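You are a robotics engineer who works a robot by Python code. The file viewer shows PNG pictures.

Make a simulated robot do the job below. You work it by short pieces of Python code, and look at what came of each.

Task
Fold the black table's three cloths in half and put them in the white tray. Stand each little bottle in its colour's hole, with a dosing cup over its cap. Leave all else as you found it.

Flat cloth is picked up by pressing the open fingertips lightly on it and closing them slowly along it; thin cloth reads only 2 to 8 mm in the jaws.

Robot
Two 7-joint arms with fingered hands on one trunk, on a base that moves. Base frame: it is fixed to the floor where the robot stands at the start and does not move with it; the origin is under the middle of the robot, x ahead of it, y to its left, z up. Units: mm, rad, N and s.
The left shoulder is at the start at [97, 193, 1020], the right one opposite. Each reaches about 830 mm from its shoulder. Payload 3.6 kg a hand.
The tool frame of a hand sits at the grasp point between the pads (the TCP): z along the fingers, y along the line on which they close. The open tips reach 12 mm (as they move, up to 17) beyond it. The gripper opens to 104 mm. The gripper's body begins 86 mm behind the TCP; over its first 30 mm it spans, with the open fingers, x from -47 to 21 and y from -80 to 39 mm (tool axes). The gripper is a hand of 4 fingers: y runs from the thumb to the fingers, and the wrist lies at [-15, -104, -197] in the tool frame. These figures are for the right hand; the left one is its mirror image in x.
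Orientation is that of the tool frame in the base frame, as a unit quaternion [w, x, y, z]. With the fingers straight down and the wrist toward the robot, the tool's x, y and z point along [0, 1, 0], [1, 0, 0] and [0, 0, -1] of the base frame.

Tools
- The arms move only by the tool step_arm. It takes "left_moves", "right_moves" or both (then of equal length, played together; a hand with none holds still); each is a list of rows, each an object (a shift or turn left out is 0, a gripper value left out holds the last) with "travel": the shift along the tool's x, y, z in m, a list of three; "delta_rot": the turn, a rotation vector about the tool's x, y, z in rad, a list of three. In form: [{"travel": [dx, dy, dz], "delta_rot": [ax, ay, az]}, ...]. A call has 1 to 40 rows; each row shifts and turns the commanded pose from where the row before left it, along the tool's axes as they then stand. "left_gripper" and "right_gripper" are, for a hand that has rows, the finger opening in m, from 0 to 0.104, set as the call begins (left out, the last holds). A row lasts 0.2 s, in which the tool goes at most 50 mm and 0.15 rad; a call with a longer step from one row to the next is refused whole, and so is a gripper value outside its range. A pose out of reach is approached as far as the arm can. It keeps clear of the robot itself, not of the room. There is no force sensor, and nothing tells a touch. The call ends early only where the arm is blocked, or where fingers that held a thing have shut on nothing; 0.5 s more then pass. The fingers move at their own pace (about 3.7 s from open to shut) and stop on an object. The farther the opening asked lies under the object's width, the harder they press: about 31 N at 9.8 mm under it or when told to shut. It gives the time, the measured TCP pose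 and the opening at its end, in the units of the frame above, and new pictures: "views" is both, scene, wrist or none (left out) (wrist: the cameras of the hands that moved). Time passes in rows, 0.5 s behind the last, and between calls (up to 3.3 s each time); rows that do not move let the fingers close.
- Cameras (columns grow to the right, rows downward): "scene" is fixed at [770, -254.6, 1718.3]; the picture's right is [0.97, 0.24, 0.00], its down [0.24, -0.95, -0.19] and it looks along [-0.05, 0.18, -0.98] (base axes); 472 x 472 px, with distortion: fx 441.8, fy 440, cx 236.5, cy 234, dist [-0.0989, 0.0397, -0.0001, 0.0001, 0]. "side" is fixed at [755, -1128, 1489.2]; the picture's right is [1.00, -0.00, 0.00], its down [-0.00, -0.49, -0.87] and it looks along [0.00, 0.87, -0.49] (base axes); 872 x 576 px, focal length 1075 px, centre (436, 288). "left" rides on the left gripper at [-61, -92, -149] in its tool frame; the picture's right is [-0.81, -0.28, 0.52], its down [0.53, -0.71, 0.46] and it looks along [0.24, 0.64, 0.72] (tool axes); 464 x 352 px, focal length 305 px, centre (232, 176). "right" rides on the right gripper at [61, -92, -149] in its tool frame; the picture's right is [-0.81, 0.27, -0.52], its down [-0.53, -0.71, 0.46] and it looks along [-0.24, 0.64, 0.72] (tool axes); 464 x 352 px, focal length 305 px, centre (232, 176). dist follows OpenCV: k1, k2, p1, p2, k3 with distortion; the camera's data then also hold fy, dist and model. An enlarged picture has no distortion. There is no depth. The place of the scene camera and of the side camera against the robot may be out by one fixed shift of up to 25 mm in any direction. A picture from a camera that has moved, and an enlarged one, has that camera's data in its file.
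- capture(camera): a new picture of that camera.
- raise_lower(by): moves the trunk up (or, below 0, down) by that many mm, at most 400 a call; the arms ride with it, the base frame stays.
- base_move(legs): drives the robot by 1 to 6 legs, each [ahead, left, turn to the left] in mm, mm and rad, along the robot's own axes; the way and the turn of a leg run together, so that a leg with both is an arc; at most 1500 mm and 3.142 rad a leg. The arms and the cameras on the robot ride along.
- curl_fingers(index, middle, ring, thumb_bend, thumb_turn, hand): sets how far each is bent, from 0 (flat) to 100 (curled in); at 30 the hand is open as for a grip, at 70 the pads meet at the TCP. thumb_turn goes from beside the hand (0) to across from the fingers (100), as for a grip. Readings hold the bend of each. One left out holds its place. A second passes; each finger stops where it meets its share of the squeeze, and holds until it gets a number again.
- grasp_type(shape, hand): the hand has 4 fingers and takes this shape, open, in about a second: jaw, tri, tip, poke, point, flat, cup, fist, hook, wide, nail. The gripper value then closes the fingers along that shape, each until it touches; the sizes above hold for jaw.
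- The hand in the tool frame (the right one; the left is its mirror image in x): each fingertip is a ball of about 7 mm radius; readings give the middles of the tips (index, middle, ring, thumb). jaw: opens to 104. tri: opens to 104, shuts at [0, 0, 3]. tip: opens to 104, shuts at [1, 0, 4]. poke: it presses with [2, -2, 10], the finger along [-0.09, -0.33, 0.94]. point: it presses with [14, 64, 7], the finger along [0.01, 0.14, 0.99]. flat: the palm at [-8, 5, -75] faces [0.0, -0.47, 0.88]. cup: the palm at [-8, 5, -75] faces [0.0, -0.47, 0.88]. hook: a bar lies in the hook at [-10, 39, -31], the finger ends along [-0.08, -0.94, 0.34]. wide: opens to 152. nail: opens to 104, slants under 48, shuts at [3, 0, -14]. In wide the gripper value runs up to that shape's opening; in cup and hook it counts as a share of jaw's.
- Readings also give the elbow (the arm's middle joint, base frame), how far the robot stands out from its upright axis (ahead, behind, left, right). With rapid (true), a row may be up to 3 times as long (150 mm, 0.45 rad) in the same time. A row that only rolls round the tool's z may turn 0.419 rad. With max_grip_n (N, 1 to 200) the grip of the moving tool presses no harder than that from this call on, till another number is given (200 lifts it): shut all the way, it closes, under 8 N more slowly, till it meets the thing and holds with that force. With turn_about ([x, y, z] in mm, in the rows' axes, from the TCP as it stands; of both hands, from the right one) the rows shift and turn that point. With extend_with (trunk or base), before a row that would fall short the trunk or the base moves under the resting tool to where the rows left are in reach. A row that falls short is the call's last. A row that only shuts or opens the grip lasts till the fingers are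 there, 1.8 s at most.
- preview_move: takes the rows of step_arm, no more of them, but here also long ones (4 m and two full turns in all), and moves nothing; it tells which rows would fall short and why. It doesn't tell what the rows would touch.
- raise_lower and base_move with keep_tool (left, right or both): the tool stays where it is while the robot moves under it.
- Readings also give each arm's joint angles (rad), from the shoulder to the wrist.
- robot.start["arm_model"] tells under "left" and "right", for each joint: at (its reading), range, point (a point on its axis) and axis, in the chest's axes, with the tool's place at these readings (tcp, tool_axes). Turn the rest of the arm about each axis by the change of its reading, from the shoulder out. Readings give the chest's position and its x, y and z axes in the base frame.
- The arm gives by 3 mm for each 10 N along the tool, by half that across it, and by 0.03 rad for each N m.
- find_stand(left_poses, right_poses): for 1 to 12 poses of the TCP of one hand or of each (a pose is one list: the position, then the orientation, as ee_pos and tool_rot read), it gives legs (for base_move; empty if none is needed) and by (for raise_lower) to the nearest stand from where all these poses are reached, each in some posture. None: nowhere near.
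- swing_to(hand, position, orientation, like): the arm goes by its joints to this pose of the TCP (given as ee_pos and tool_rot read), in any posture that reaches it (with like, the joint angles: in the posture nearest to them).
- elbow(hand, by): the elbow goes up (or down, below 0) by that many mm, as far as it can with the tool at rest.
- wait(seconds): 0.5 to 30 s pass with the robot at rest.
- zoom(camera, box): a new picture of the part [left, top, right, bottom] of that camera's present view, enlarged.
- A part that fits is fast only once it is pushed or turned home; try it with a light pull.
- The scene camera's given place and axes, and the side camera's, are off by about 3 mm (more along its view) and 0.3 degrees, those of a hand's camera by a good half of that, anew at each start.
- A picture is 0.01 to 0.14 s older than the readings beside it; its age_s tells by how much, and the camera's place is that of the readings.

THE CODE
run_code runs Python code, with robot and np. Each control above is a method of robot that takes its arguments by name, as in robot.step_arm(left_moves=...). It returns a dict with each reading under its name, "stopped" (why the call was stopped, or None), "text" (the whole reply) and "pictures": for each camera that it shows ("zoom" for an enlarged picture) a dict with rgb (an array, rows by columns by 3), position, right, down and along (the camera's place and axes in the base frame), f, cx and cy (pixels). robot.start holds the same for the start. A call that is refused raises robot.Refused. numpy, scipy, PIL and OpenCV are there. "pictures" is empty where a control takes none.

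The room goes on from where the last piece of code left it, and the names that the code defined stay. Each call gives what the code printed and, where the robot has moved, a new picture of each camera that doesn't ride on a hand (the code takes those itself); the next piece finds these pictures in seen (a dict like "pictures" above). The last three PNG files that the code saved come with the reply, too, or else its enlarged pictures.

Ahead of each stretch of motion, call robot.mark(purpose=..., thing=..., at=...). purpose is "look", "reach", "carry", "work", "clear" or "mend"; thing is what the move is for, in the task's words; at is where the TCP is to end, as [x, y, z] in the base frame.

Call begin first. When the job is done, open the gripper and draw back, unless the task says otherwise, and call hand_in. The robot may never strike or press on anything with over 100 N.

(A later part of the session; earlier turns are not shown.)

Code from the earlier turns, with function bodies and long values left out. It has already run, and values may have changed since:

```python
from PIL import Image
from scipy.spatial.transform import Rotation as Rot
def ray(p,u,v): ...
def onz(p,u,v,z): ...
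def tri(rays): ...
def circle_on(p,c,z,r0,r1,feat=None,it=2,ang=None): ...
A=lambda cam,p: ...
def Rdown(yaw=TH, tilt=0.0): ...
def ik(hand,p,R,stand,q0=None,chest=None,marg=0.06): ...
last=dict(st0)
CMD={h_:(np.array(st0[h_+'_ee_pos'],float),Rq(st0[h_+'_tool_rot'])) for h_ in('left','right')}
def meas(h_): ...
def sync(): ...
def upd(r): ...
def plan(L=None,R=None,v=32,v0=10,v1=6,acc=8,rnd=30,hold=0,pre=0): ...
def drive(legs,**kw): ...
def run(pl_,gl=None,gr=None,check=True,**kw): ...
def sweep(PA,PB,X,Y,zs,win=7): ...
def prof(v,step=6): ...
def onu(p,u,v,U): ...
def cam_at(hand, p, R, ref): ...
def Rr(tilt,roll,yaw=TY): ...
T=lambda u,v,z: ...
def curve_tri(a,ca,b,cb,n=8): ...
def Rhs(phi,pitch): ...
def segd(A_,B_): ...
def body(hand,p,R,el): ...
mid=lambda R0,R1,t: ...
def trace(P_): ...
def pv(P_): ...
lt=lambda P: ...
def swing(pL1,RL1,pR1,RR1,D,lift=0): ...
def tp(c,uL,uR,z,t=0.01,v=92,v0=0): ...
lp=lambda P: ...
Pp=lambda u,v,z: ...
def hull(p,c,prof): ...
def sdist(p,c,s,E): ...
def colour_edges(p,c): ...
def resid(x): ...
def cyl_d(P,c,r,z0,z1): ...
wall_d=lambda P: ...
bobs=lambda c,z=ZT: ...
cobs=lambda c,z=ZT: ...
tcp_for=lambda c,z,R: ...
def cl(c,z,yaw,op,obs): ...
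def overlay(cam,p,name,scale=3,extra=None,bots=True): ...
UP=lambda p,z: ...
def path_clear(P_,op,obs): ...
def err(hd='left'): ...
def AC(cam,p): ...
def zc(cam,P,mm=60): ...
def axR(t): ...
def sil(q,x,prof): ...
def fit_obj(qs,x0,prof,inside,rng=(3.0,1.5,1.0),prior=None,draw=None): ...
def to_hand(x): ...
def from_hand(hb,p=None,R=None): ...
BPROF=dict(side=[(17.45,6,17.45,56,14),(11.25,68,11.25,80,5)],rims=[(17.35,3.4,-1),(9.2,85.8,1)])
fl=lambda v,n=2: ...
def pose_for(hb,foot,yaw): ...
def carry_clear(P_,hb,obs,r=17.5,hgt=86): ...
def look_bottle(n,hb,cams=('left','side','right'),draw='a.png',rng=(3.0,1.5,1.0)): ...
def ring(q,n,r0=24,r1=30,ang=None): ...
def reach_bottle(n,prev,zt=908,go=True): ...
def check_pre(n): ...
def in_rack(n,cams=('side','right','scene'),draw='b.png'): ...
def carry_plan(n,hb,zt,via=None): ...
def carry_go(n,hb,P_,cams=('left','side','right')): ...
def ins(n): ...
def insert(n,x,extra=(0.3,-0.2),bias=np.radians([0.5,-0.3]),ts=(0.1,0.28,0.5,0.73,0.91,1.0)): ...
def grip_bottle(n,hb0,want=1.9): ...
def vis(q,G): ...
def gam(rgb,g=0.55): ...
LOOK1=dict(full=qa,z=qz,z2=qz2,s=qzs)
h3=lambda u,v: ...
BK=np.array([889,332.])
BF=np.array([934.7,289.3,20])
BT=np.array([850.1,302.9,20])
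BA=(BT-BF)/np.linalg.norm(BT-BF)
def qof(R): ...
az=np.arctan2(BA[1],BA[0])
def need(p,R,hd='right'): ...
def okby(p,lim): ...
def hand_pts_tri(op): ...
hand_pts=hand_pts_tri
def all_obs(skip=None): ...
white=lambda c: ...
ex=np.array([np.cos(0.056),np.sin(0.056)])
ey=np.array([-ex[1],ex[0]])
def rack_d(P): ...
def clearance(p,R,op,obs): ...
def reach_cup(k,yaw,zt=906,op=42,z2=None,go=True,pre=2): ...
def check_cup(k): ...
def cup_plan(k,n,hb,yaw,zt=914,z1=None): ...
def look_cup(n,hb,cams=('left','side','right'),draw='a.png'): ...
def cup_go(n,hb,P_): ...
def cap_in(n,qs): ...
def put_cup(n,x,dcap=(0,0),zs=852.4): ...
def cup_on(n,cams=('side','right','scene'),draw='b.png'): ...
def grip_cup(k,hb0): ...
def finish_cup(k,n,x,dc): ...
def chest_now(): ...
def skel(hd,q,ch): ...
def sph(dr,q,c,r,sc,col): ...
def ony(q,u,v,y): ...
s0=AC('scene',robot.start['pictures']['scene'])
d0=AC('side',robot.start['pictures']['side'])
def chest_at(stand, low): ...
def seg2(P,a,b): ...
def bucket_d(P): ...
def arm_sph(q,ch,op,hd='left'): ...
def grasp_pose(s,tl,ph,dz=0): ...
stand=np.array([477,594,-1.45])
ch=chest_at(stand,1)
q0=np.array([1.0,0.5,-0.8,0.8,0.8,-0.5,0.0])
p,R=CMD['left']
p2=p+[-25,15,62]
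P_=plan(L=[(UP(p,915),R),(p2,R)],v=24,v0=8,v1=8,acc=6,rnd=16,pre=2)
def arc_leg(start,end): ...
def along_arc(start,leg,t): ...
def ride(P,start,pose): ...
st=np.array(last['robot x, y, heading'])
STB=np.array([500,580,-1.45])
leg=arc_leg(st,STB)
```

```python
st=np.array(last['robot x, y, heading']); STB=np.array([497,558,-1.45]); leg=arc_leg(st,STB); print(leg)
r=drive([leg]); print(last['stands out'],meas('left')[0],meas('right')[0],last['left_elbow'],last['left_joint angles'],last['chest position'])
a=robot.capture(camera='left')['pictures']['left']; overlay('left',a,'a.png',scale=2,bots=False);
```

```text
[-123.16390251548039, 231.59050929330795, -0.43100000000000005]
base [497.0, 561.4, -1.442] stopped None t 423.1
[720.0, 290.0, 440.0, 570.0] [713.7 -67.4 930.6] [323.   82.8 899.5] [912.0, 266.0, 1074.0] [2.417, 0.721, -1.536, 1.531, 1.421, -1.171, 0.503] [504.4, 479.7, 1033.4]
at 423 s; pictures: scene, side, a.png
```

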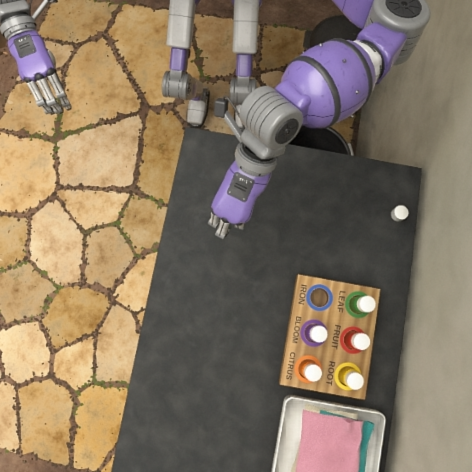

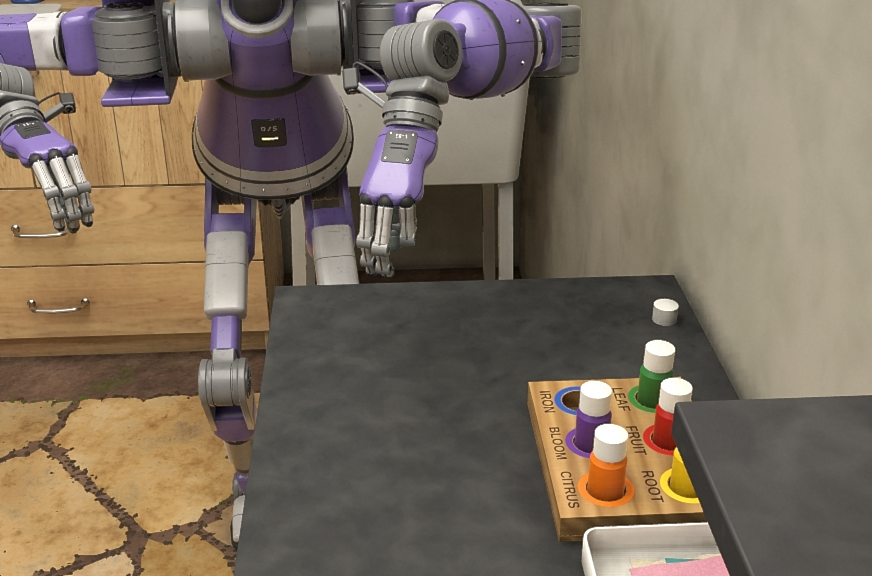

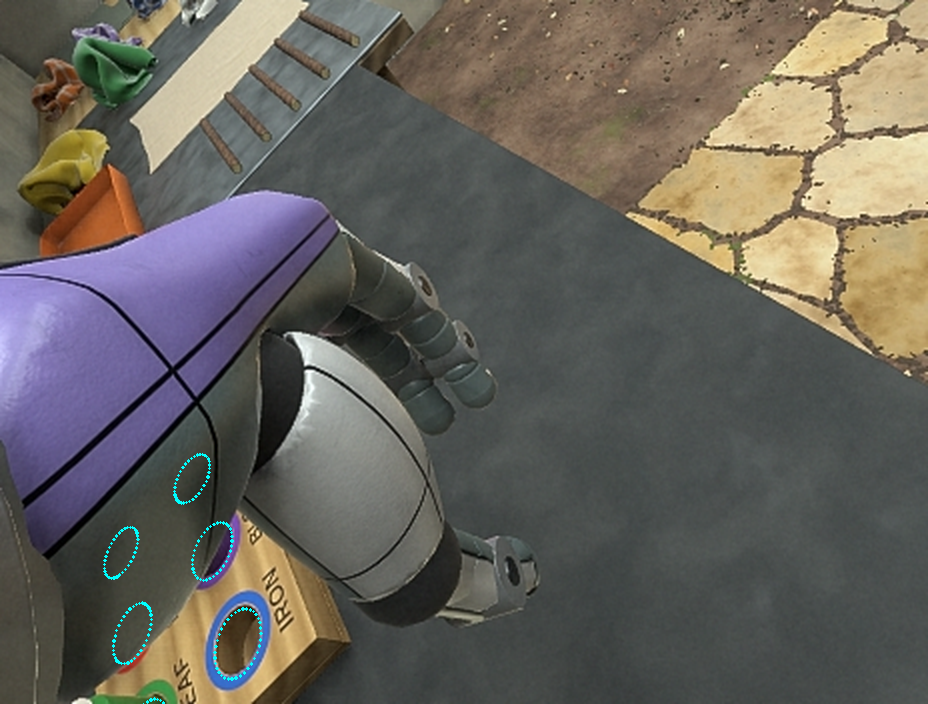

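```python
gB,RB=grasp_pose(50,-0.1,0.05); print(gB)
def table_d(P):
    e=P[:,:2]-[1090,162]; d=np.c_[np.maximum(-(e@ex)-533,e@ex),e@ey,np.maximum(P[:,2]-780,680-P[:,2])]
    return np.linalg.norm(np.maximum(d,0),axis=1)+np.minimum(d.max(1),0)
def sweep(P_,ch=None,op=44,q=None,show=True):
    ch=ch or chest_now(); q=np.array(last['left_joint angles']) if q is None else q; out=[]
    for p,R in P_['left']:
        q,e,el=ik('left',p,R,None,q,ch); S=arm_sph(q,ch,op); P=S[:,:3]; r_=S[:,3]
        o=dict(p=fl(p,0),e=round(e,1),table=int((table_d(P)-r_).min()),wall=int((wall_d(P)-r_).min()),bucket=int((bucket_d(P)-r_).min()),bin=int((cyl_d(P,np.array([922,712.]),125,0,430)-r_).min()),el=fl(el,0),q=fl(q,1)); out.append(o)
        if show: print(o)
    return out
P_=plan(L=[(np.array([835,255,890.]),RB),(np.array([870,300,600.]),RB)],v=42,v0=10,v1=8,acc=7,rnd=90)
print(len(P_['left']),pv(P_)); _=sweep(P_)
```

```text
[885.3 297.2  20. ]
20 left hand would fall short: row 11, 12, 13, 14, 15 (row 11: joint 4 at its end (1 is at the shoulder); short by 24.0 mm and 0.017 rad; another posture of the arm reaches the last pose; with extend_with the robot looks for a place 
{'p': [717.0, -58.0, 929.0], 'e': 0.0, 'table': 137, 'wall': 112, 'bucket': 710, 'bin': 586, 'el': [918.0, 272.0, 1073.0], 'q': [2.4, 0.8, -1.5, 1.6, 1.4, -1.2, 0.5]}
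{'p': [723.0, -44.0, 928.0], 'e': 0.0, 'table': 135, 'wall': 101, 'bucket': 703, 'bin': 585, 'el': [928.0, 282.0, 1072.0], 'q': [2.4, 0.8, -1.5, 1.6, 1.4, -1.2, 0.5]}
{'p': [730.0, -24.0, 925.0], 'e': 0.0, 'table': 133, 'wall': 88, 'bucket': 694, 'bin': 583, 'el': [940.0, 297.0, 1071.0], 'q': [2.4, 0.9, -1.5, 1.7, 1.4, -1.2, 0.6]}
{'p': [740.0, 1.0, 922.0], 'e': 0.0, 'table': 129, 'wall': 73, 'bucket': 683, 'bin': 581, 'el': [955.0, 316.0, 1069.0], 'q': [2.4, 0.9, -1.5, 1.8, 1.4, -1.2, 0.6]}
{'p': [751.0, 33.0, 918.0], 'e': 0.0, 'table': 125, 'wall': 56, 'bucket': 670, 'bin': 578, 'el': [970.0, 341.0, 1065.0], 'q': [2.4, 1.0, -1.5, 2.0, 1.4, -1.2, 0.6]}
{'p': [765.0, 70.0, 913.0], 'e': 0.0, 'table': 120, 'wall': 39, 'bucket': 657, 'bin': 574, 'el': [986.0, 372.0, 1060.0], 'q': [2.5, 1.1, -1.5, 2.1, 1.4, -1.3, 0.7]}
{'p': [780.0, 109.0, 908.0], 'e': 0.0, 'table': 115, 'wall': 24, 'bucket': 645, 'bin': 570, 'el': [999.0, 408.0, 1054.0], 'q': [2.5, 1.3, -1.5, 2.2, 1.4, -1.3, 0.7]}
{'p': [795.0, 148.0, 904.0], 'e': 0.0, 'table': 109, 'wall': 13, 'bucket': 636, 'bin': 566, 'el': [1007.0, 447.0, 1045.0], 'q': [2.5, 1.4, -1.5, 2.3, 1.5, -1.3, 0.6]}
{'p': [809.0, 186.0, 898.0], 'e': 0.0, 'table': 104, 'wall': 7, 'bucket': 627, 'bin': 557, 'el': [1011.0, 488.0, 1035.0], 'q': [2.5, 1.5, -1.5, 2.4, 1.5, -1.3, 0.6]}
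{'p': [822.0, 218.0, 886.0], 'e': 10.0, 'table': 99, 'wall': 7, 'bucket': 614, 'bin': 542, 'el': [1009.0, 523.0, 1025.0], 'q': [2.5, 1.6, -1.5, 2.5, 1.5, -1.3, 0.5]}
{'p': [832.0, 243.0, 865.0], 'e': 23.4, 'table': 88, 'wall': 10, 'bucket': 593, 'bin': 533, 'el': [1004.0, 553.0, 1019.0], 'q': [2.4, 1.7, -1.5, 2.5, 1.5, -1.3, 0.4]}
{'p': [840.0, 260.0, 836.0], 'e': 32.1, 'table': 69, 'wall': 16, 'bucket': 563, 'bin': 511, 'el': [996.0, 583.0, 1022.0], 'q': [2.2, 1.8, -1.5, 2.5, 1.5, -1.2, 0.3]}
{'p': [846.0, 269.0, 798.0], 'e': 34.1, 'table': 50, 'wall': 21, 'bucket': 521, 'bin': 472, 'el': [991.0, 598.0, 1035.0], 'q': [2.1, 1.9, -1.5, 2.5, 1.4, -1.0, 0.3]}
{'p': [851.0, 276.0, 757.0], 'e': 29.1, 'table': 46, 'wall': 22, 'bucket': 477, 'bin': 431, 'el': [990.0, 600.0, 1043.0], 'q': [1.9, 1.9, -1.6, 2.5, 1.2, -0.8, 0.4]}
{'p': [856.0, 282.0, 716.0], 'e': 18.0, 'table': 59, 'wall': 21, 'bucket': 437, 'bin': 393, 'el': [991.0, 596.0, 1040.0], 'q': [1.9, 1.9, -1.8, 2.5, 0.9, -0.7, 0.5]}
{'p': [861.0, 288.0, 677.0], 'e': 2.2, 'table': 72, 'wall': 19, 'bucket': 404, 'bin': 361, 'el': [993.0, 591.0, 1032.0], 'q': [1.9, 1.9, -1.9, 2.5, 0.6, -0.6, 0.7]}
{'p': [864.0, 293.0, 646.0], 'e': 0.0, 'table': 78, 'wall': 16, 'bucket': 375, 'bin': 337, 'el': [997.0, 580.0, 1023.0], 'q': [1.9, 1.8, -2.1, 2.4, 0.5, -0.6, 0.8]}
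{'p': [867.0, 296.0, 623.0], 'e': 0.0, 'table': 86, 'wall': 13, 'bucket': 352, 'bin': 319, 'el': [1000.0, 569.0, 1016.0], 'q': [1.9, 1.8, -2.2, 2.3, 0.3, -0.5, 0.9]}
{'p': [869.0, 299.0, 608.0], 'e': 0.0, 'table': 90, 'wall': 11, 'bucket': 338, 'bin': 309, 'el': [1002.0, 560.0, 1011.0], 'q': [2.0, 1.7, -2.2, 2.3, 0.2, -0.5, 1.0]}
{'p': [870.0, 300.0, 600.0], 'e': 0.0, 'table': 92, 'wall': 11, 'bucket': 330, 'bin': 303, 'el': [1003.0, 555.0, 1009.0], 'q': [2.0, 1.7, -2.3, 2.3, 0.2, -0.5, 1.1]}
at 423 s; pictures: scene, side
```

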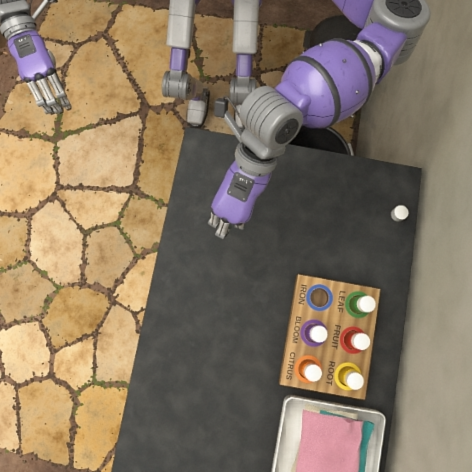

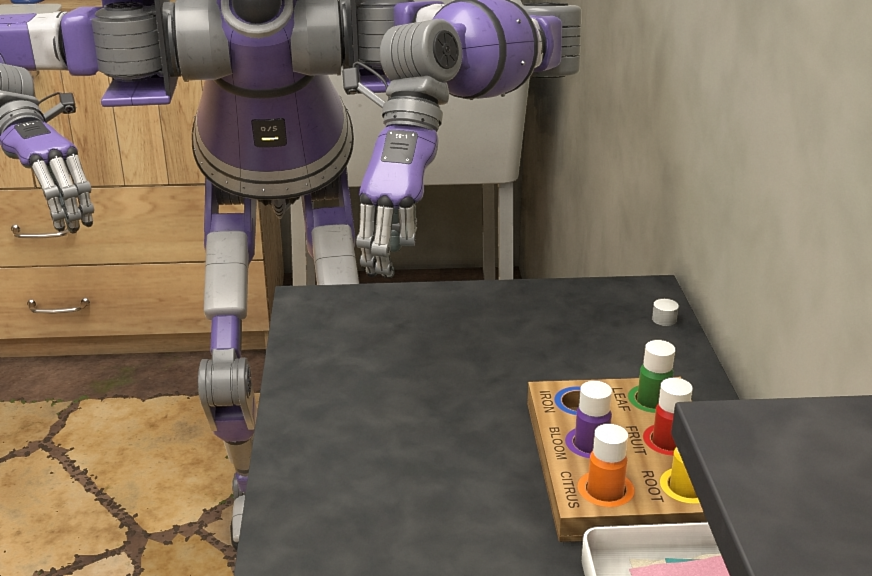

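```python
zw=robot.zoom(camera='scene',box=[330,0,410,80])['pictures']['zoom']; 
q=LOOK1['s']; print('wall foot (scene)',[fl(onz(q,*h3(u,v+200),0),0) for u,v in [(1277,5),(1240,260),(1197,585)]])
q=LOOK1['full']; print('wall foot (hand)',[fl(onz(q,*h3(u,v),0),0) for u,v in [(983,340),(915,462),(848,570)]])
print('formula',[round(1095+(163-y)*37/653) for y in (0,200,400,600)])
for dx in (0,-35):
  ch=chest_now(); ch=(ch[0]+[dx,0,0],ch[1])
  for via,tl in [([880,235,860],-0.35),([900,240,860],-0.3),([860,240,860],-0.45)]:
    R1=Rdown(az-3*np.pi/2,tl)
    P_=plan(L=[(np.array(via,float),R1),(np.array([885,295,590.]),RB)],v=42,v0=10,v1=8,acc=7,rnd=70)
    o=sweep(P_,ch,show=False); print(dx,via,tl,pv(P_)[:90] if dx==0 else '','e',max(k['e'] for k in o),'table',min(k['table'] for k in o),'wall',min(k['wall'] for k in o),'q4',max(k['q'][3] for k in o),o[-1]['el'],o[-1]['q'])
```

```text
wall foot (scene) [[1072.0, 686.0, 0.0], [1076.0, 603.0, 0.0], [1083.0, 500.0, 0.0]]
wall foot (hand) [[1111.0, -82.0, 0.0], [1097.0, 88.0, 0.0], [1092.0, 243.0, 0.0]]
formula [1104, 1093, 1082, 1070]
0 [880, 235, 860] -0.35 every row is in reach e 0.0 table 36 wall 7 q4 2.4 [1001.0, 561.0, 998.0] [2.2, 1.7, -2.5, 2.2, 0.3, -0.5, 0.9]
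0 [900, 240, 860] -0.3 every row is in reach e 0.0 table 41 wall 7 q4 2.4 [1001.0, 561.0, 998.0] [2.2, 1.7, -2.5, 2.2, 0.3, -0.5, 0.9]
0 [860, 240, 860] -0.45 every row is in reach e 0.0 table 39 wall 7 q4 2.4 [1001.0, 561.0, 998.0] [2.2, 1.7, -2.5, 2.2, 0.3, -0.5, 0.9]
-35 [880, 235, 860] -0.35  e 0.0 table 36 wall 42 q4 2.3 [960.0, 582.0, 994.0] [2.3, 1.8, -2.5, 2.1, 0.6, -0.4, 0.6]
-35 [900, 240, 860] -0.3  e 0.0 table 41 wall 42 q4 2.3 [960.0, 582.0, 994.0] [2.3, 1.8, -2.5, 2.1, 0.6, -0.4, 0.6]
-35 [860, 240, 860] -0.45  e 0.0 table 39 wall 42 q4 2.3 [960.0, 582.0, 994.0] [2.3, 1.8, -2.5, 2.1, 0.6, -0.4, 0.6]
at 423 s; pictures: scene, side, 1481_zoom.png
```

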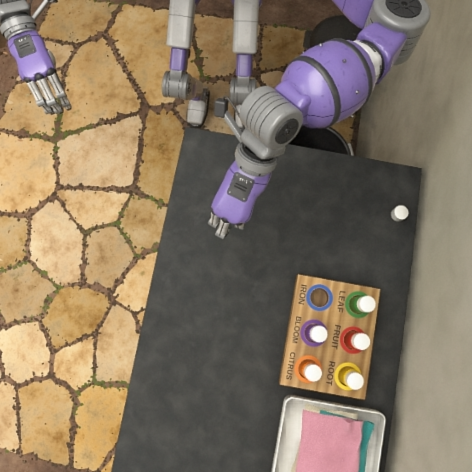

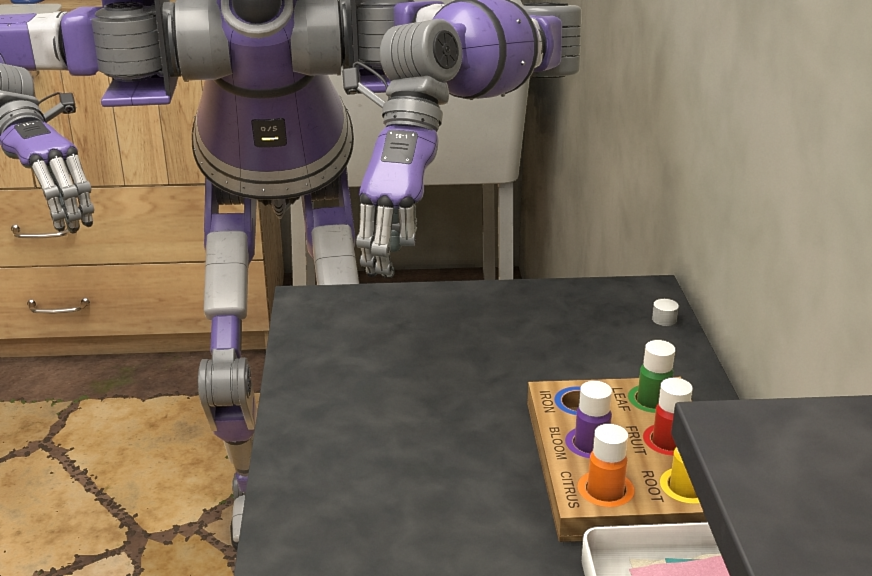

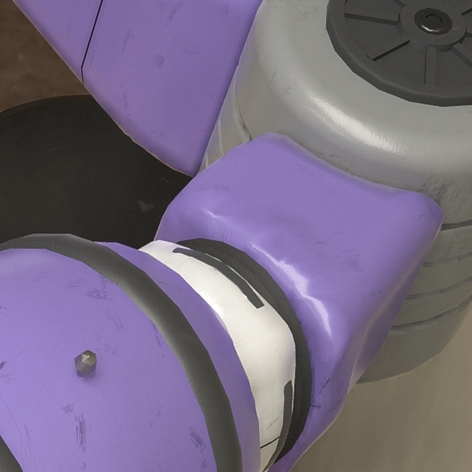

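```python
wall_d=lambda P:(1100+(163-P[:,1])*37/653-P[:,0])*0.998
R1=Rdown(az-3*np.pi/2,-0.33)
P_=plan(L=[(np.array([890,245,865.]),R1),(np.array([885,297,590.]),RB)],v=36,v0=10,v1=8,acc=6,rnd=65)
o=sweep(P_,show=False); print(len(o),pv(P_),'table',min(k['table'] for k in o),'wall',min(k['wall'] for k in o))
robot.mark(purpose='mend',thing='blue little bottle (fetch it from the bucket)',at=[885,297,21])
r=run(P_,gl=44); print(last['left_joint angles'],last['left_elbow'],last['stands out'],last['chest position'])
a=robot.capture(camera='left')['pictures']['left']; Image.fromarray(gam(a['rgb'],0.75)).resize((1392,1056),Image.LANCZOS).save('a.png')
```

```text
22 every row is in reach table 44 wall 12
t 428.0 stopped None
  left [884.1 298.2 590. ] err [-0.9  1.2  0. ] rot [ 4. -1. -1.] open 43.2 el [1004.0, 552.0, 1006.0]
[2.005, 1.705, -2.332, 2.213, 0.187, -0.454, 1.045] [1004.0, 552.0, 1006.0] [500.0, 290.0, 570.0, 570.0] [504.9, 480.1, 1033.3]
at 428 s; pictures: scene, side, a.png
```

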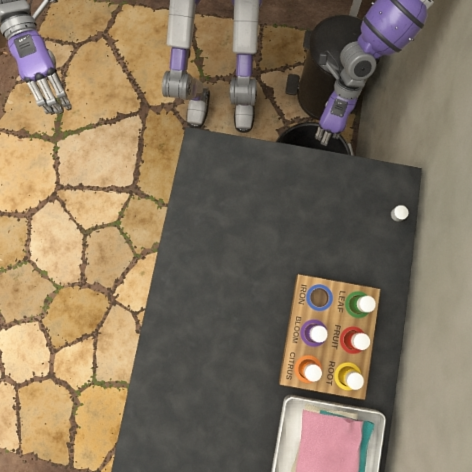

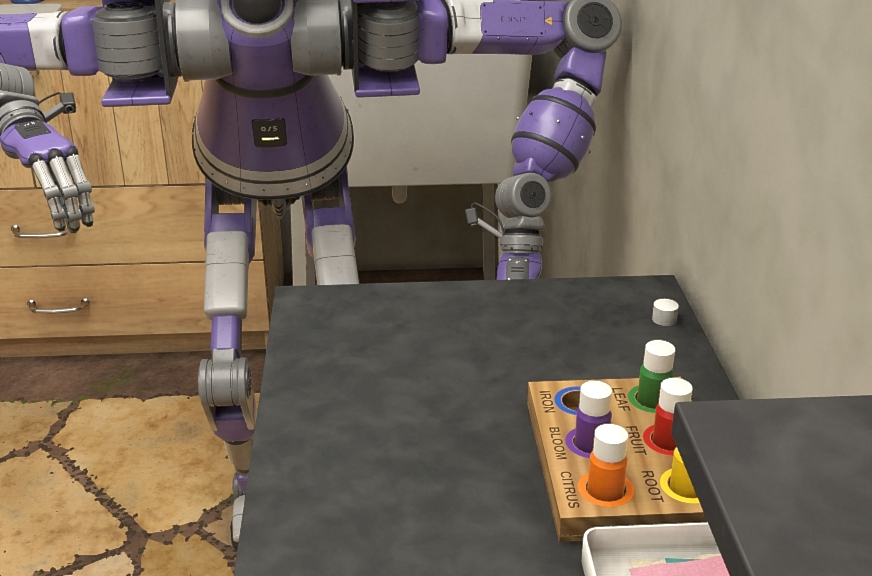

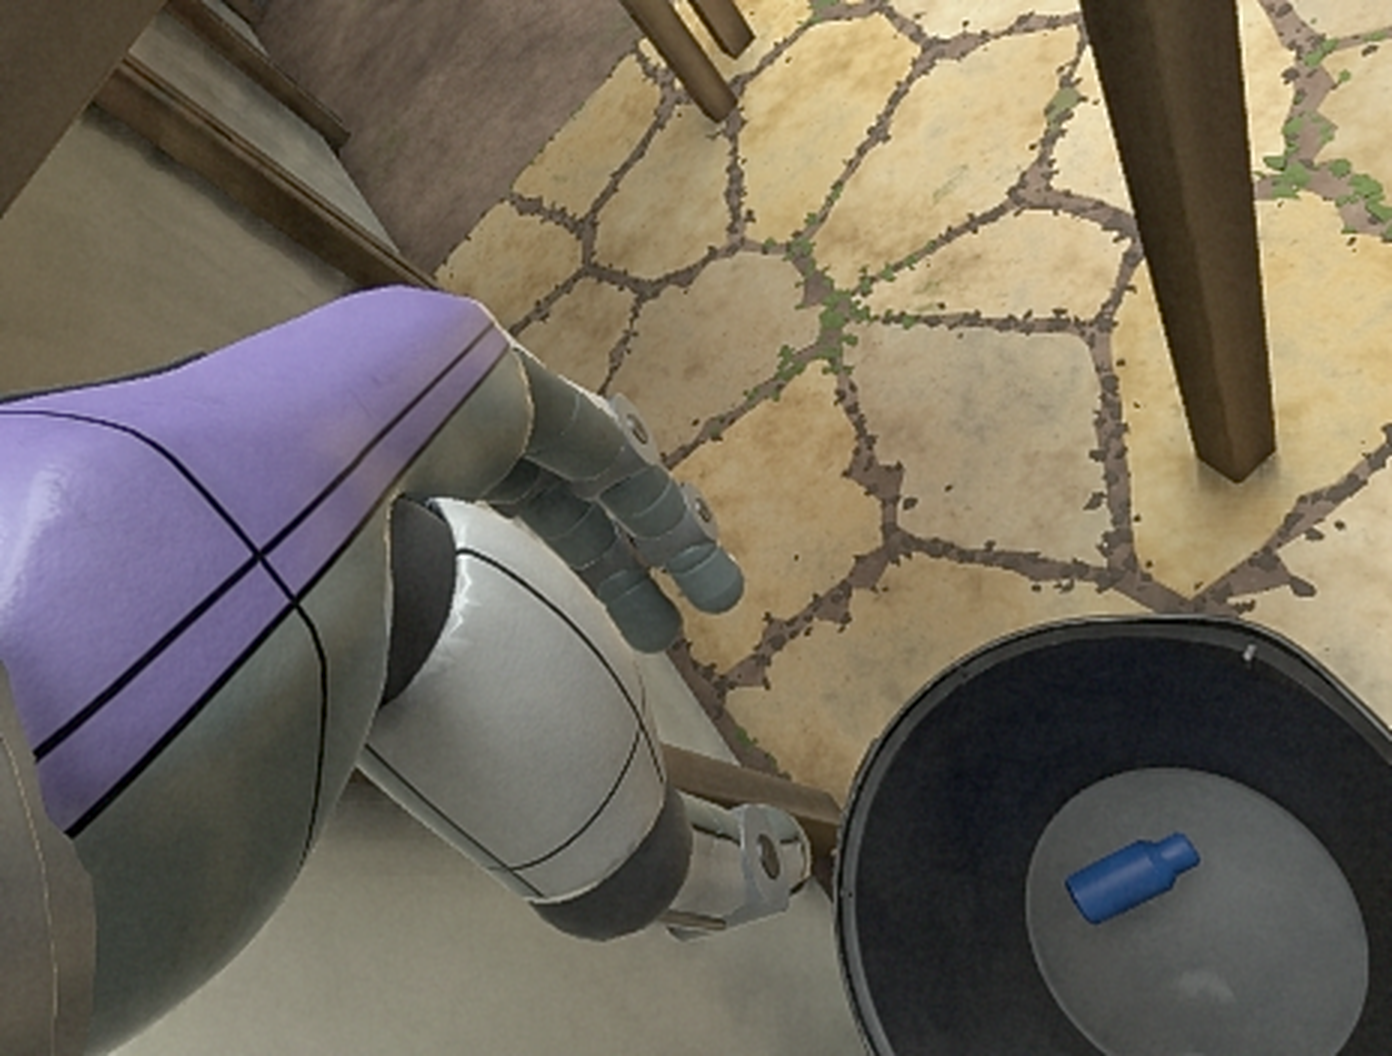

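```python
def lie_fit(qs,f0,a0,draw='b.png',zfix=None):
    """fit a lying bottle: the fit runs in a frame whose z is the bottle's axis"""
    a0=a0/np.linalg.norm(a0); e1=np.cross([0,0,1.],a0); e1/=np.linalg.norm(e1); M=np.stack([e1,np.cross(a0,e1),a0],1)
    q2=[]
    for q in qs:
        k=dict(q); k['position']=M.T@(np.array(q['position'])-f0)
        for n_ in('right','down','along'): k[n_]=M.T@np.array(q[n_])
        q2.append(k)
    x,info=fit_obj(q2,[0,0,0,0,0],BPROF,ins('blue'),draw=draw,rng=(5,2.5,1.2),prior=[.01,zfix or .01,.01,30 if zfix else 1,1])
    return f0+M@x[:3],M@axR(x[3:5])[:,2],info
LOOK2=zc('left',(BF+BT)/2,70)
f_,a_,info=lie_fit([LOOK1['z2'],LOOK2],BF,BA); print(fl(f_,1),fl(a_,3),info)
r=upd(robot.raise_lower(by=-249)); sync(); print(r['stopped'],meas('left')[0],meas('right')[0],last['left_joint angles'],last['left_elbow'],last['stands out'],last['chest position'],last['chest axes'],last['trunk travel left (down, up)'])
a=robot.capture(camera='left')['pictures']['left']; Image.fromarray(gam(a['rgb'],0.75)).resize((1392,1056),Image.LANCZOS).save('a.png')
```

```text
[932.4, 289.3, 25.6] [-0.984, 0.149, 0.093] [(48, 0.2), (57, 0.19)]
None [884.8 297.5 341.5] [328.2  47.7 593. ] [1.363, 1.754, -1.785, 2.292, -0.482, -0.475, 1.672] [1013.0, 483.0, 795.0] [540.0, 290.0, 570.0, 570.0] [513.6, 412.2, 788.6] [[0.0858, -0.6695, -0.7379], [0.9919, 0.1271, 0.0], [0.0938, -0.7319, 0.6749]] [0.0, 536.0]
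at 432 s; pictures: scene, side, b.png, a.png
```

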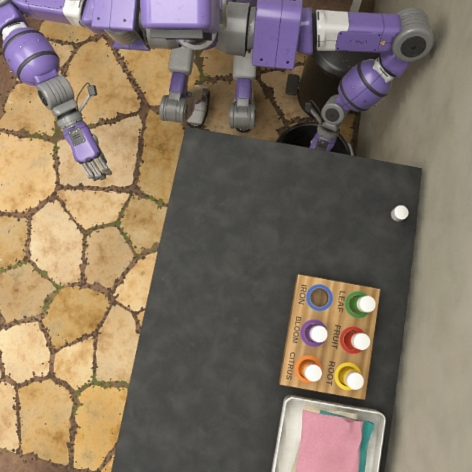

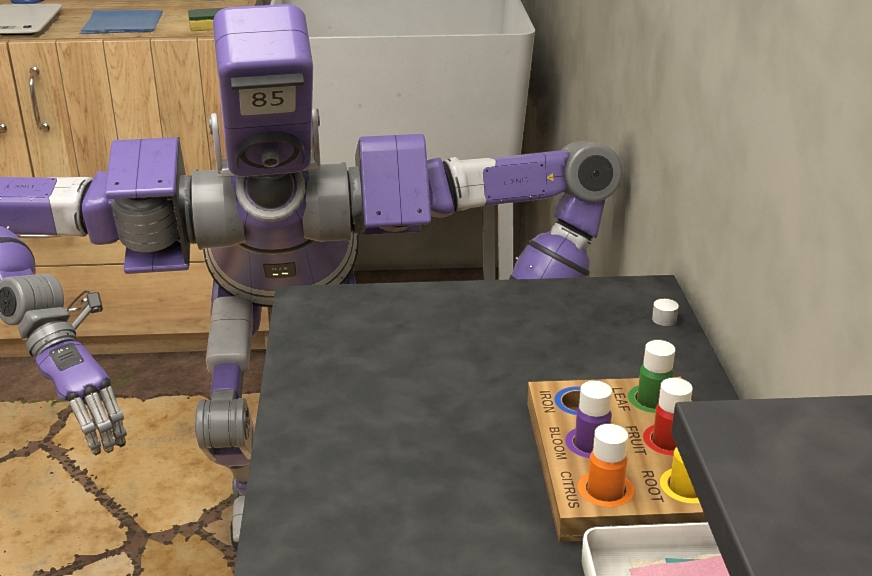

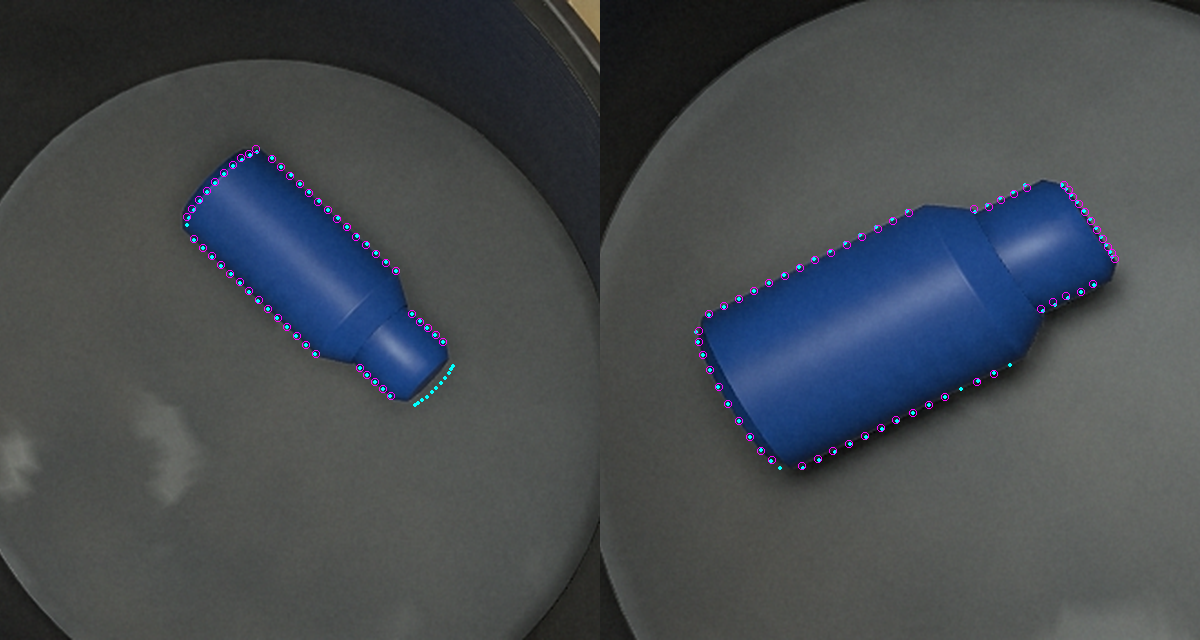

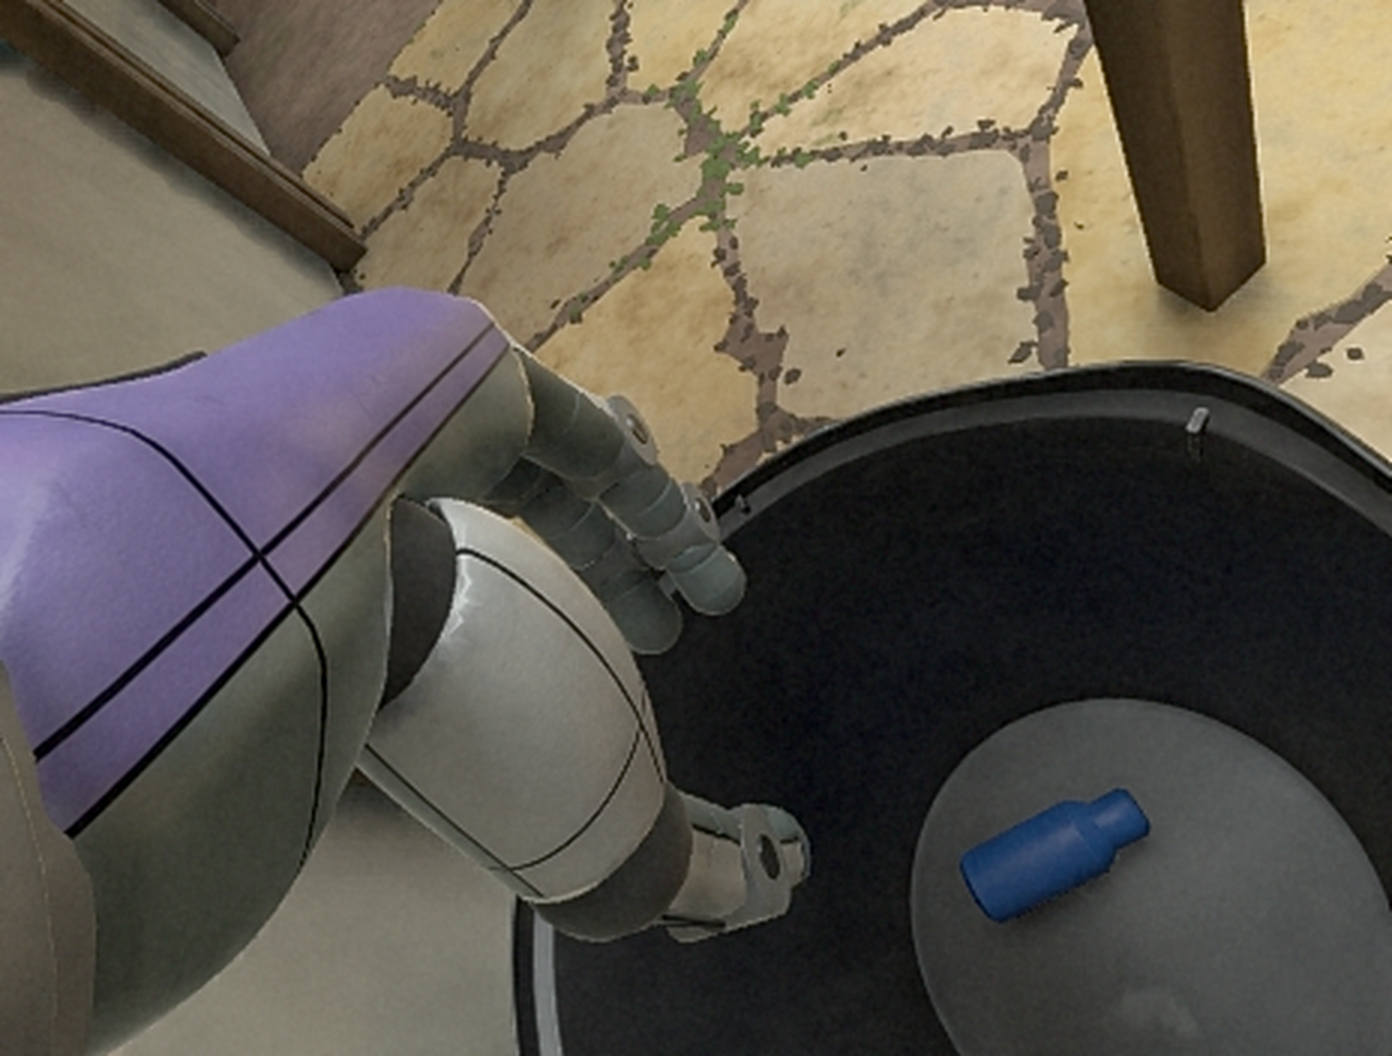

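```python
def lie_fit(qs,f0,a0,draw='b.png',pz=0.01,rng=(4,2,1.2)):
    a0=a0/np.linalg.norm(a0); e1=np.cross([0,0,1.],a0); e1/=np.linalg.norm(e1); M=np.stack([e1,np.cross(a0,e1),a0],1); q2=[]
    for q in qs:
        k=dict(q); k['position']=M.T@(np.array(q['position'])-f0)
        for n_ in('right','down','along'): k[n_]=M.T@np.array(q[n_])
        q2.append(k)
    x,info=fit_obj(q2,[0,0,0,0,0],BPROF,ins('blue'),draw=draw,rng=rng,prior=[.01,pz,.01,300,1])
    return f0+M@x[:3],M@axR(x[3:5])[:,2],info
LOOK3=zc('left',(BF+BT)/2,60)
for qq in ([LOOK3],[LOOK2,LOOK3]):
    f_,a_,info=lie_fit(qq,BF,BA); print(fl(f_,1),fl(a_,3),info)
qa=A('left',a)
for z_ in (3,8,13):
    cc,rr,res,E=circle_on(qa,BK,z_,92,110,ang=np.linspace(0,2*np.pi,90)); print('bottom at',z_,fl(cc,1),round(rr,1),round(res,2))
cc,rr,res,E=circle_on(qa,BK,260,130,150,ang=np.linspace(0,2*np.pi,90)); print('rim',fl(cc,1),round(rr,1),round(res,2))
print('tabs',tri([ray(qa,*h3(1198,419)),ray(LOOK1['z'],*h3(1124,639))]),tri([ray(qa,*h3(742,503)),ray(LOOK1['z'],*h3(942,195))]))
gB,RB=grasp_pose(50,-0.1,0.05)
P_=plan(L=[(gB+[3,14,215],RB),(gB+[1,5,60],RB),(gB,RB)],v=28,v0=8,v1=4,acc=5,rnd=30)
print(len(P_['left']),pv(P_)); _=sweep(P_)
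```

```text
[932.9, 288.5, 19.8] [-0.988, 0.152, -0.0] [(60, 0.05)]
[932.8, 288.4, 19.5] [-0.989, 0.149, -0.0] [(58, 0.27), (60, 0.13)]
bottom at 3 [887.5, 331.5, 3.0] 101.6 0.14
bottom at 8 [886.9, 332.2, 8.0] 100.6 0.12
bottom at 13 [886.3, 332.7, 13.0] 99.6 0.07
rim [889.6, 342.9, 260.0] 150.3 2.73
tabs (array([763.6, 279. , 258.6]), [0.9, 0.9]) (array([871.3, 199.3, 256.9]), [1.0, 1.0])
16 every row is in reach
{'p': [885.0, 299.0, 334.0], 'e': 0.0, 'table': 205, 'wall': 9, 'bucket': 84, 'bin': 185, 'el': [1014.0, 480.0, 789.0], 'q': [1.4, 1.7, -1.8, 2.3, -0.5, -0.5, 1.7]}
{'p': [885.0, 300.0, 322.0], 'e': 0.0, 'table': 206, 'wall': 8, 'bucket': 76, 'bin': 178, 'el': [1015.0, 475.0, 779.0], 'q': [1.4, 1.7, -1.8, 2.2, -0.6, -0.5, 1.7]}
{'p': [886.0, 302.0, 306.0], 'e': 0.0, 'table': 209, 'wall': 8, 'bucket': 65, 'bin': 170, 'el': [1016.0, 468.0, 766.0], 'q': [1.4, 1.6, -1.8, 2.2, -0.6, -0.5, 1.8]}
{'p': [887.0, 305.0, 286.0], 'e': 0.0, 'table': 213, 'wall': 8, 'bucket': 56, 'bin': 160, 'el': [1017.0, 459.0, 750.0], 'q': [1.3, 1.6, -1.9, 2.1, -0.7, -0.5, 1.9]}
{'p': [887.0, 308.0, 261.0], 'e': 0.0, 'table': 220, 'wall': 10, 'bucket': 46, 'bin': 151, 'el': [1015.0, 449.0, 729.0], 'q': [1.3, 1.5, -1.9, 2.0, -0.8, -0.5, 2.0]}
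{'p': [888.0, 310.0, 233.0], 'e': 0.0, 'table': 223, 'wall': 14, 'bucket': 41, 'bin': 144, 'el': [1012.0, 439.0, 706.0], 'q': [1.3, 1.4, -1.9, 1.9, -0.8, -0.6, 2.0]}
{'p': [888.0, 310.0, 206.0], 'e': 0.0, 'table': 214, 'wall': 20, 'bucket': 38, 'bin': 136, 'el': [1006.0, 430.0, 682.0], 'q': [1.3, 1.3, -1.9, 1.8, -0.9, -0.6, 2.1]}
{'p': [888.0, 308.0, 178.0], 'e': 0.0, 'table': 207, 'wall': 29, 'bucket': 33, 'bin': 131, 'el': [997.0, 422.0, 658.0], 'q': [1.2, 1.3, -1.9, 1.7, -0.9, -0.6, 2.2]}
{'p': [887.0, 306.0, 150.0], 'e': 0.0, 'table': 204, 'wall': 40, 'bucket': 29, 'bin': 128, 'el': [987.0, 415.0, 634.0], 'q': [1.2, 1.2, -1.9, 1.6, -1.0, -0.6, 2.3]}
{'p': [887.0, 305.0, 122.0], 'e': 0.0, 'table': 204, 'wall': 54, 'bucket': 24, 'bin': 129, 'el': [973.0, 409.0, 610.0], 'q': [1.2, 1.1, -1.9, 1.5, -1.0, -0.5, 2.4]}
{'p': [887.0, 303.0, 95.0], 'e': 0.0, 'table': 208, 'wall': 71, 'bucket': 19, 'bin': 132, 'el': [956.0, 404.0, 586.0], 'q': [1.1, 1.0, -1.8, 1.3, -1.1, -0.5, 2.5]}
{'p': [886.0, 301.0, 68.0], 'e': 0.0, 'table': 213, 'wall': 91, 'bucket': 15, 'bin': 134, 'el': [937.0, 400.0, 563.0], 'q': [1.1, 0.9, -1.8, 1.1, -1.2, -0.5, 2.6]}
{'p': [886.0, 300.0, 48.0], 'e': 0.0, 'table': 213, 'wall': 104, 'bucket': 11, 'bin': 137, 'el': [917.0, 395.0, 544.0], 'q': [1.1, 0.8, -1.9, 1.0, -1.3, -0.5, 2.8]}
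{'p': [886.0, 298.0, 33.0], 'e': 0.0, 'table': 213, 'wall': 111, 'bucket': 8, 'bin': 140, 'el': [900.0, 392.0, 529.0], 'q': [1.1, 0.7, -1.9, 0.8, -1.4, -0.5, 2.9]}
{'p': [885.0, 298.0, 24.0], 'e': 0.5, 'table': 219, 'wall': 115, 'bucket': 6, 'bin': 135, 'el': [889.0, 403.0, 520.0], 'q': [1.0, 0.7, -1.7, 0.8, -1.6, -0.5, 2.9]}
{'p': [885.0, 297.0, 20.0], 'e': 2.8, 'table': 219, 'wall': 117, 'bucket': 5, 'bin': 135, 'el': [885.0, 404.0, 517.0], 'q': [1.0, 0.7, -1.7, 0.7, -1.6, -0.5, 2.9]}
at 432 s; pictures: scene, side, b.png
```

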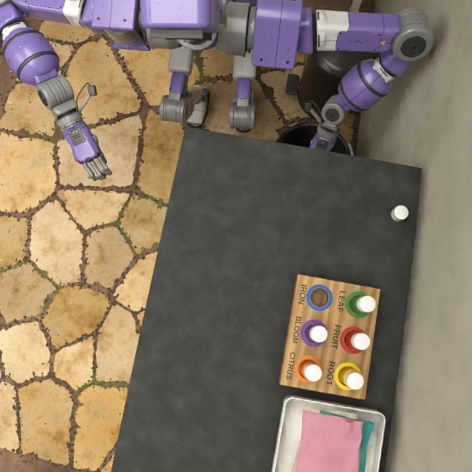

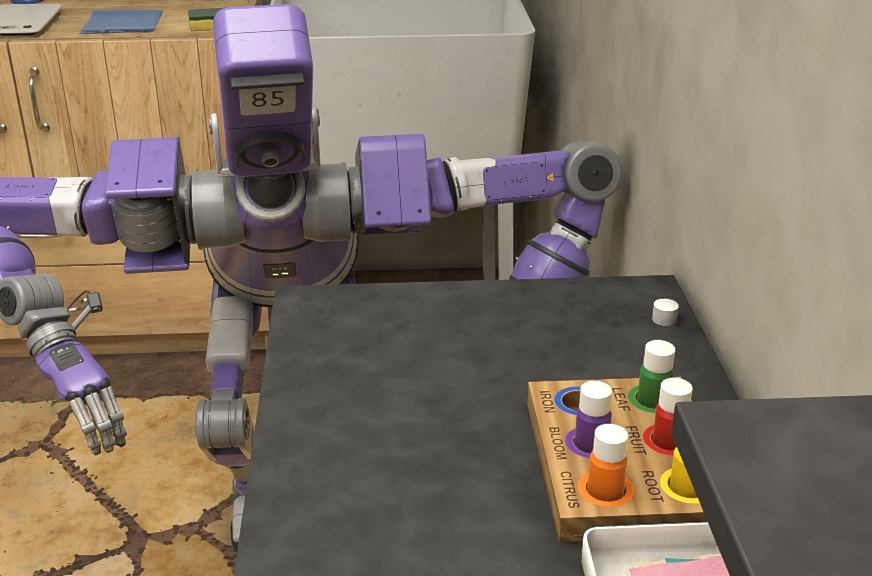

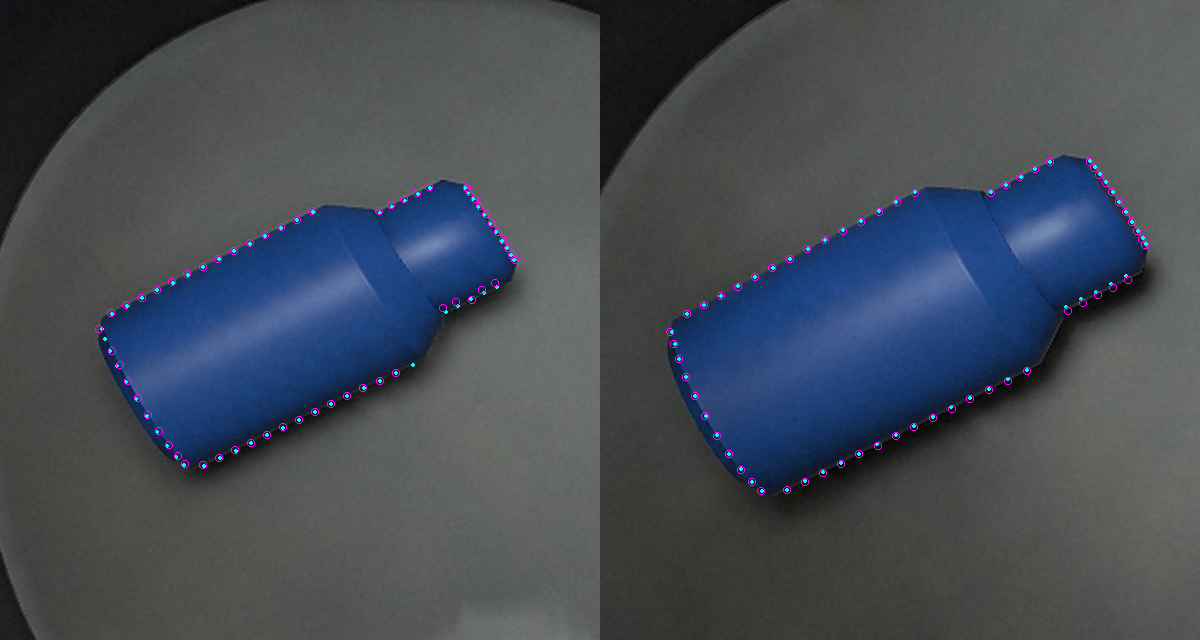

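```python
BK=np.array([887.7,331.5]); BF=np.array([932.9,288.5,19.8]); BA=np.array([-0.9885,0.151,0]); az=np.arctan2(BA[1],BA[0])
gB,RB=grasp_pose(50,-0.1,0.05)
P_=plan(L=[(gB+[3,14,215],RB),(gB+[1,4,52],RB)],v=26,v0=8,v1=5,acc=5,rnd=30)
o=sweep(P_,show=False); print(len(o),pv(P_),[k['bucket'] for k in o])
r=run(P_); print(err(),last['left_joint angles'],last['left_elbow'],last['chest position'])
a=robot.capture(camera='left')['pictures']['left']; Image.fromarray(gam(a['rgb'],0.7)).resize((1392,1056),Image.LANCZOS).save('a.png'); qa=A('left',a)
LOOK4=zc('left',BF+BA*43,60)
for qq in ([LOOK4],[LOOK3,LOOK4]):
    f_,a_,info=lie_fit(qq,BF,BA); print(fl(f_,1),fl(a_,3),info)
```

```text
14 every row is in reach [84, 76, 65, 56, 46, 41, 38, 33, 29, 24, 20, 17, 15, 14]
t 435.0 stopped None
  left [882.5 300.4  71.1] err [-2.   0.3 -0.7] rot [5. 9. 1.] open 43.2 el [939.0, 398.0, 565.0]
(array([-2. ,  0.3, -0.7]), array([4.8, 9. , 1.3])) [1.122, 0.901, -1.859, 1.159, -1.197, -0.52, 2.602] [939.0, 398.0, 565.0] [513.6, 412.2, 788.8]
[933.1, 289.8, 23.6] [-0.989, 0.15, 0.0] [(37, 0.09)]
[932.9, 288.7, 21.0] [-0.988, 0.153, -0.0] [(60, 0.04), (37, 0.3)]
at 435 s; pictures: scene, side, a.png, b.png
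```

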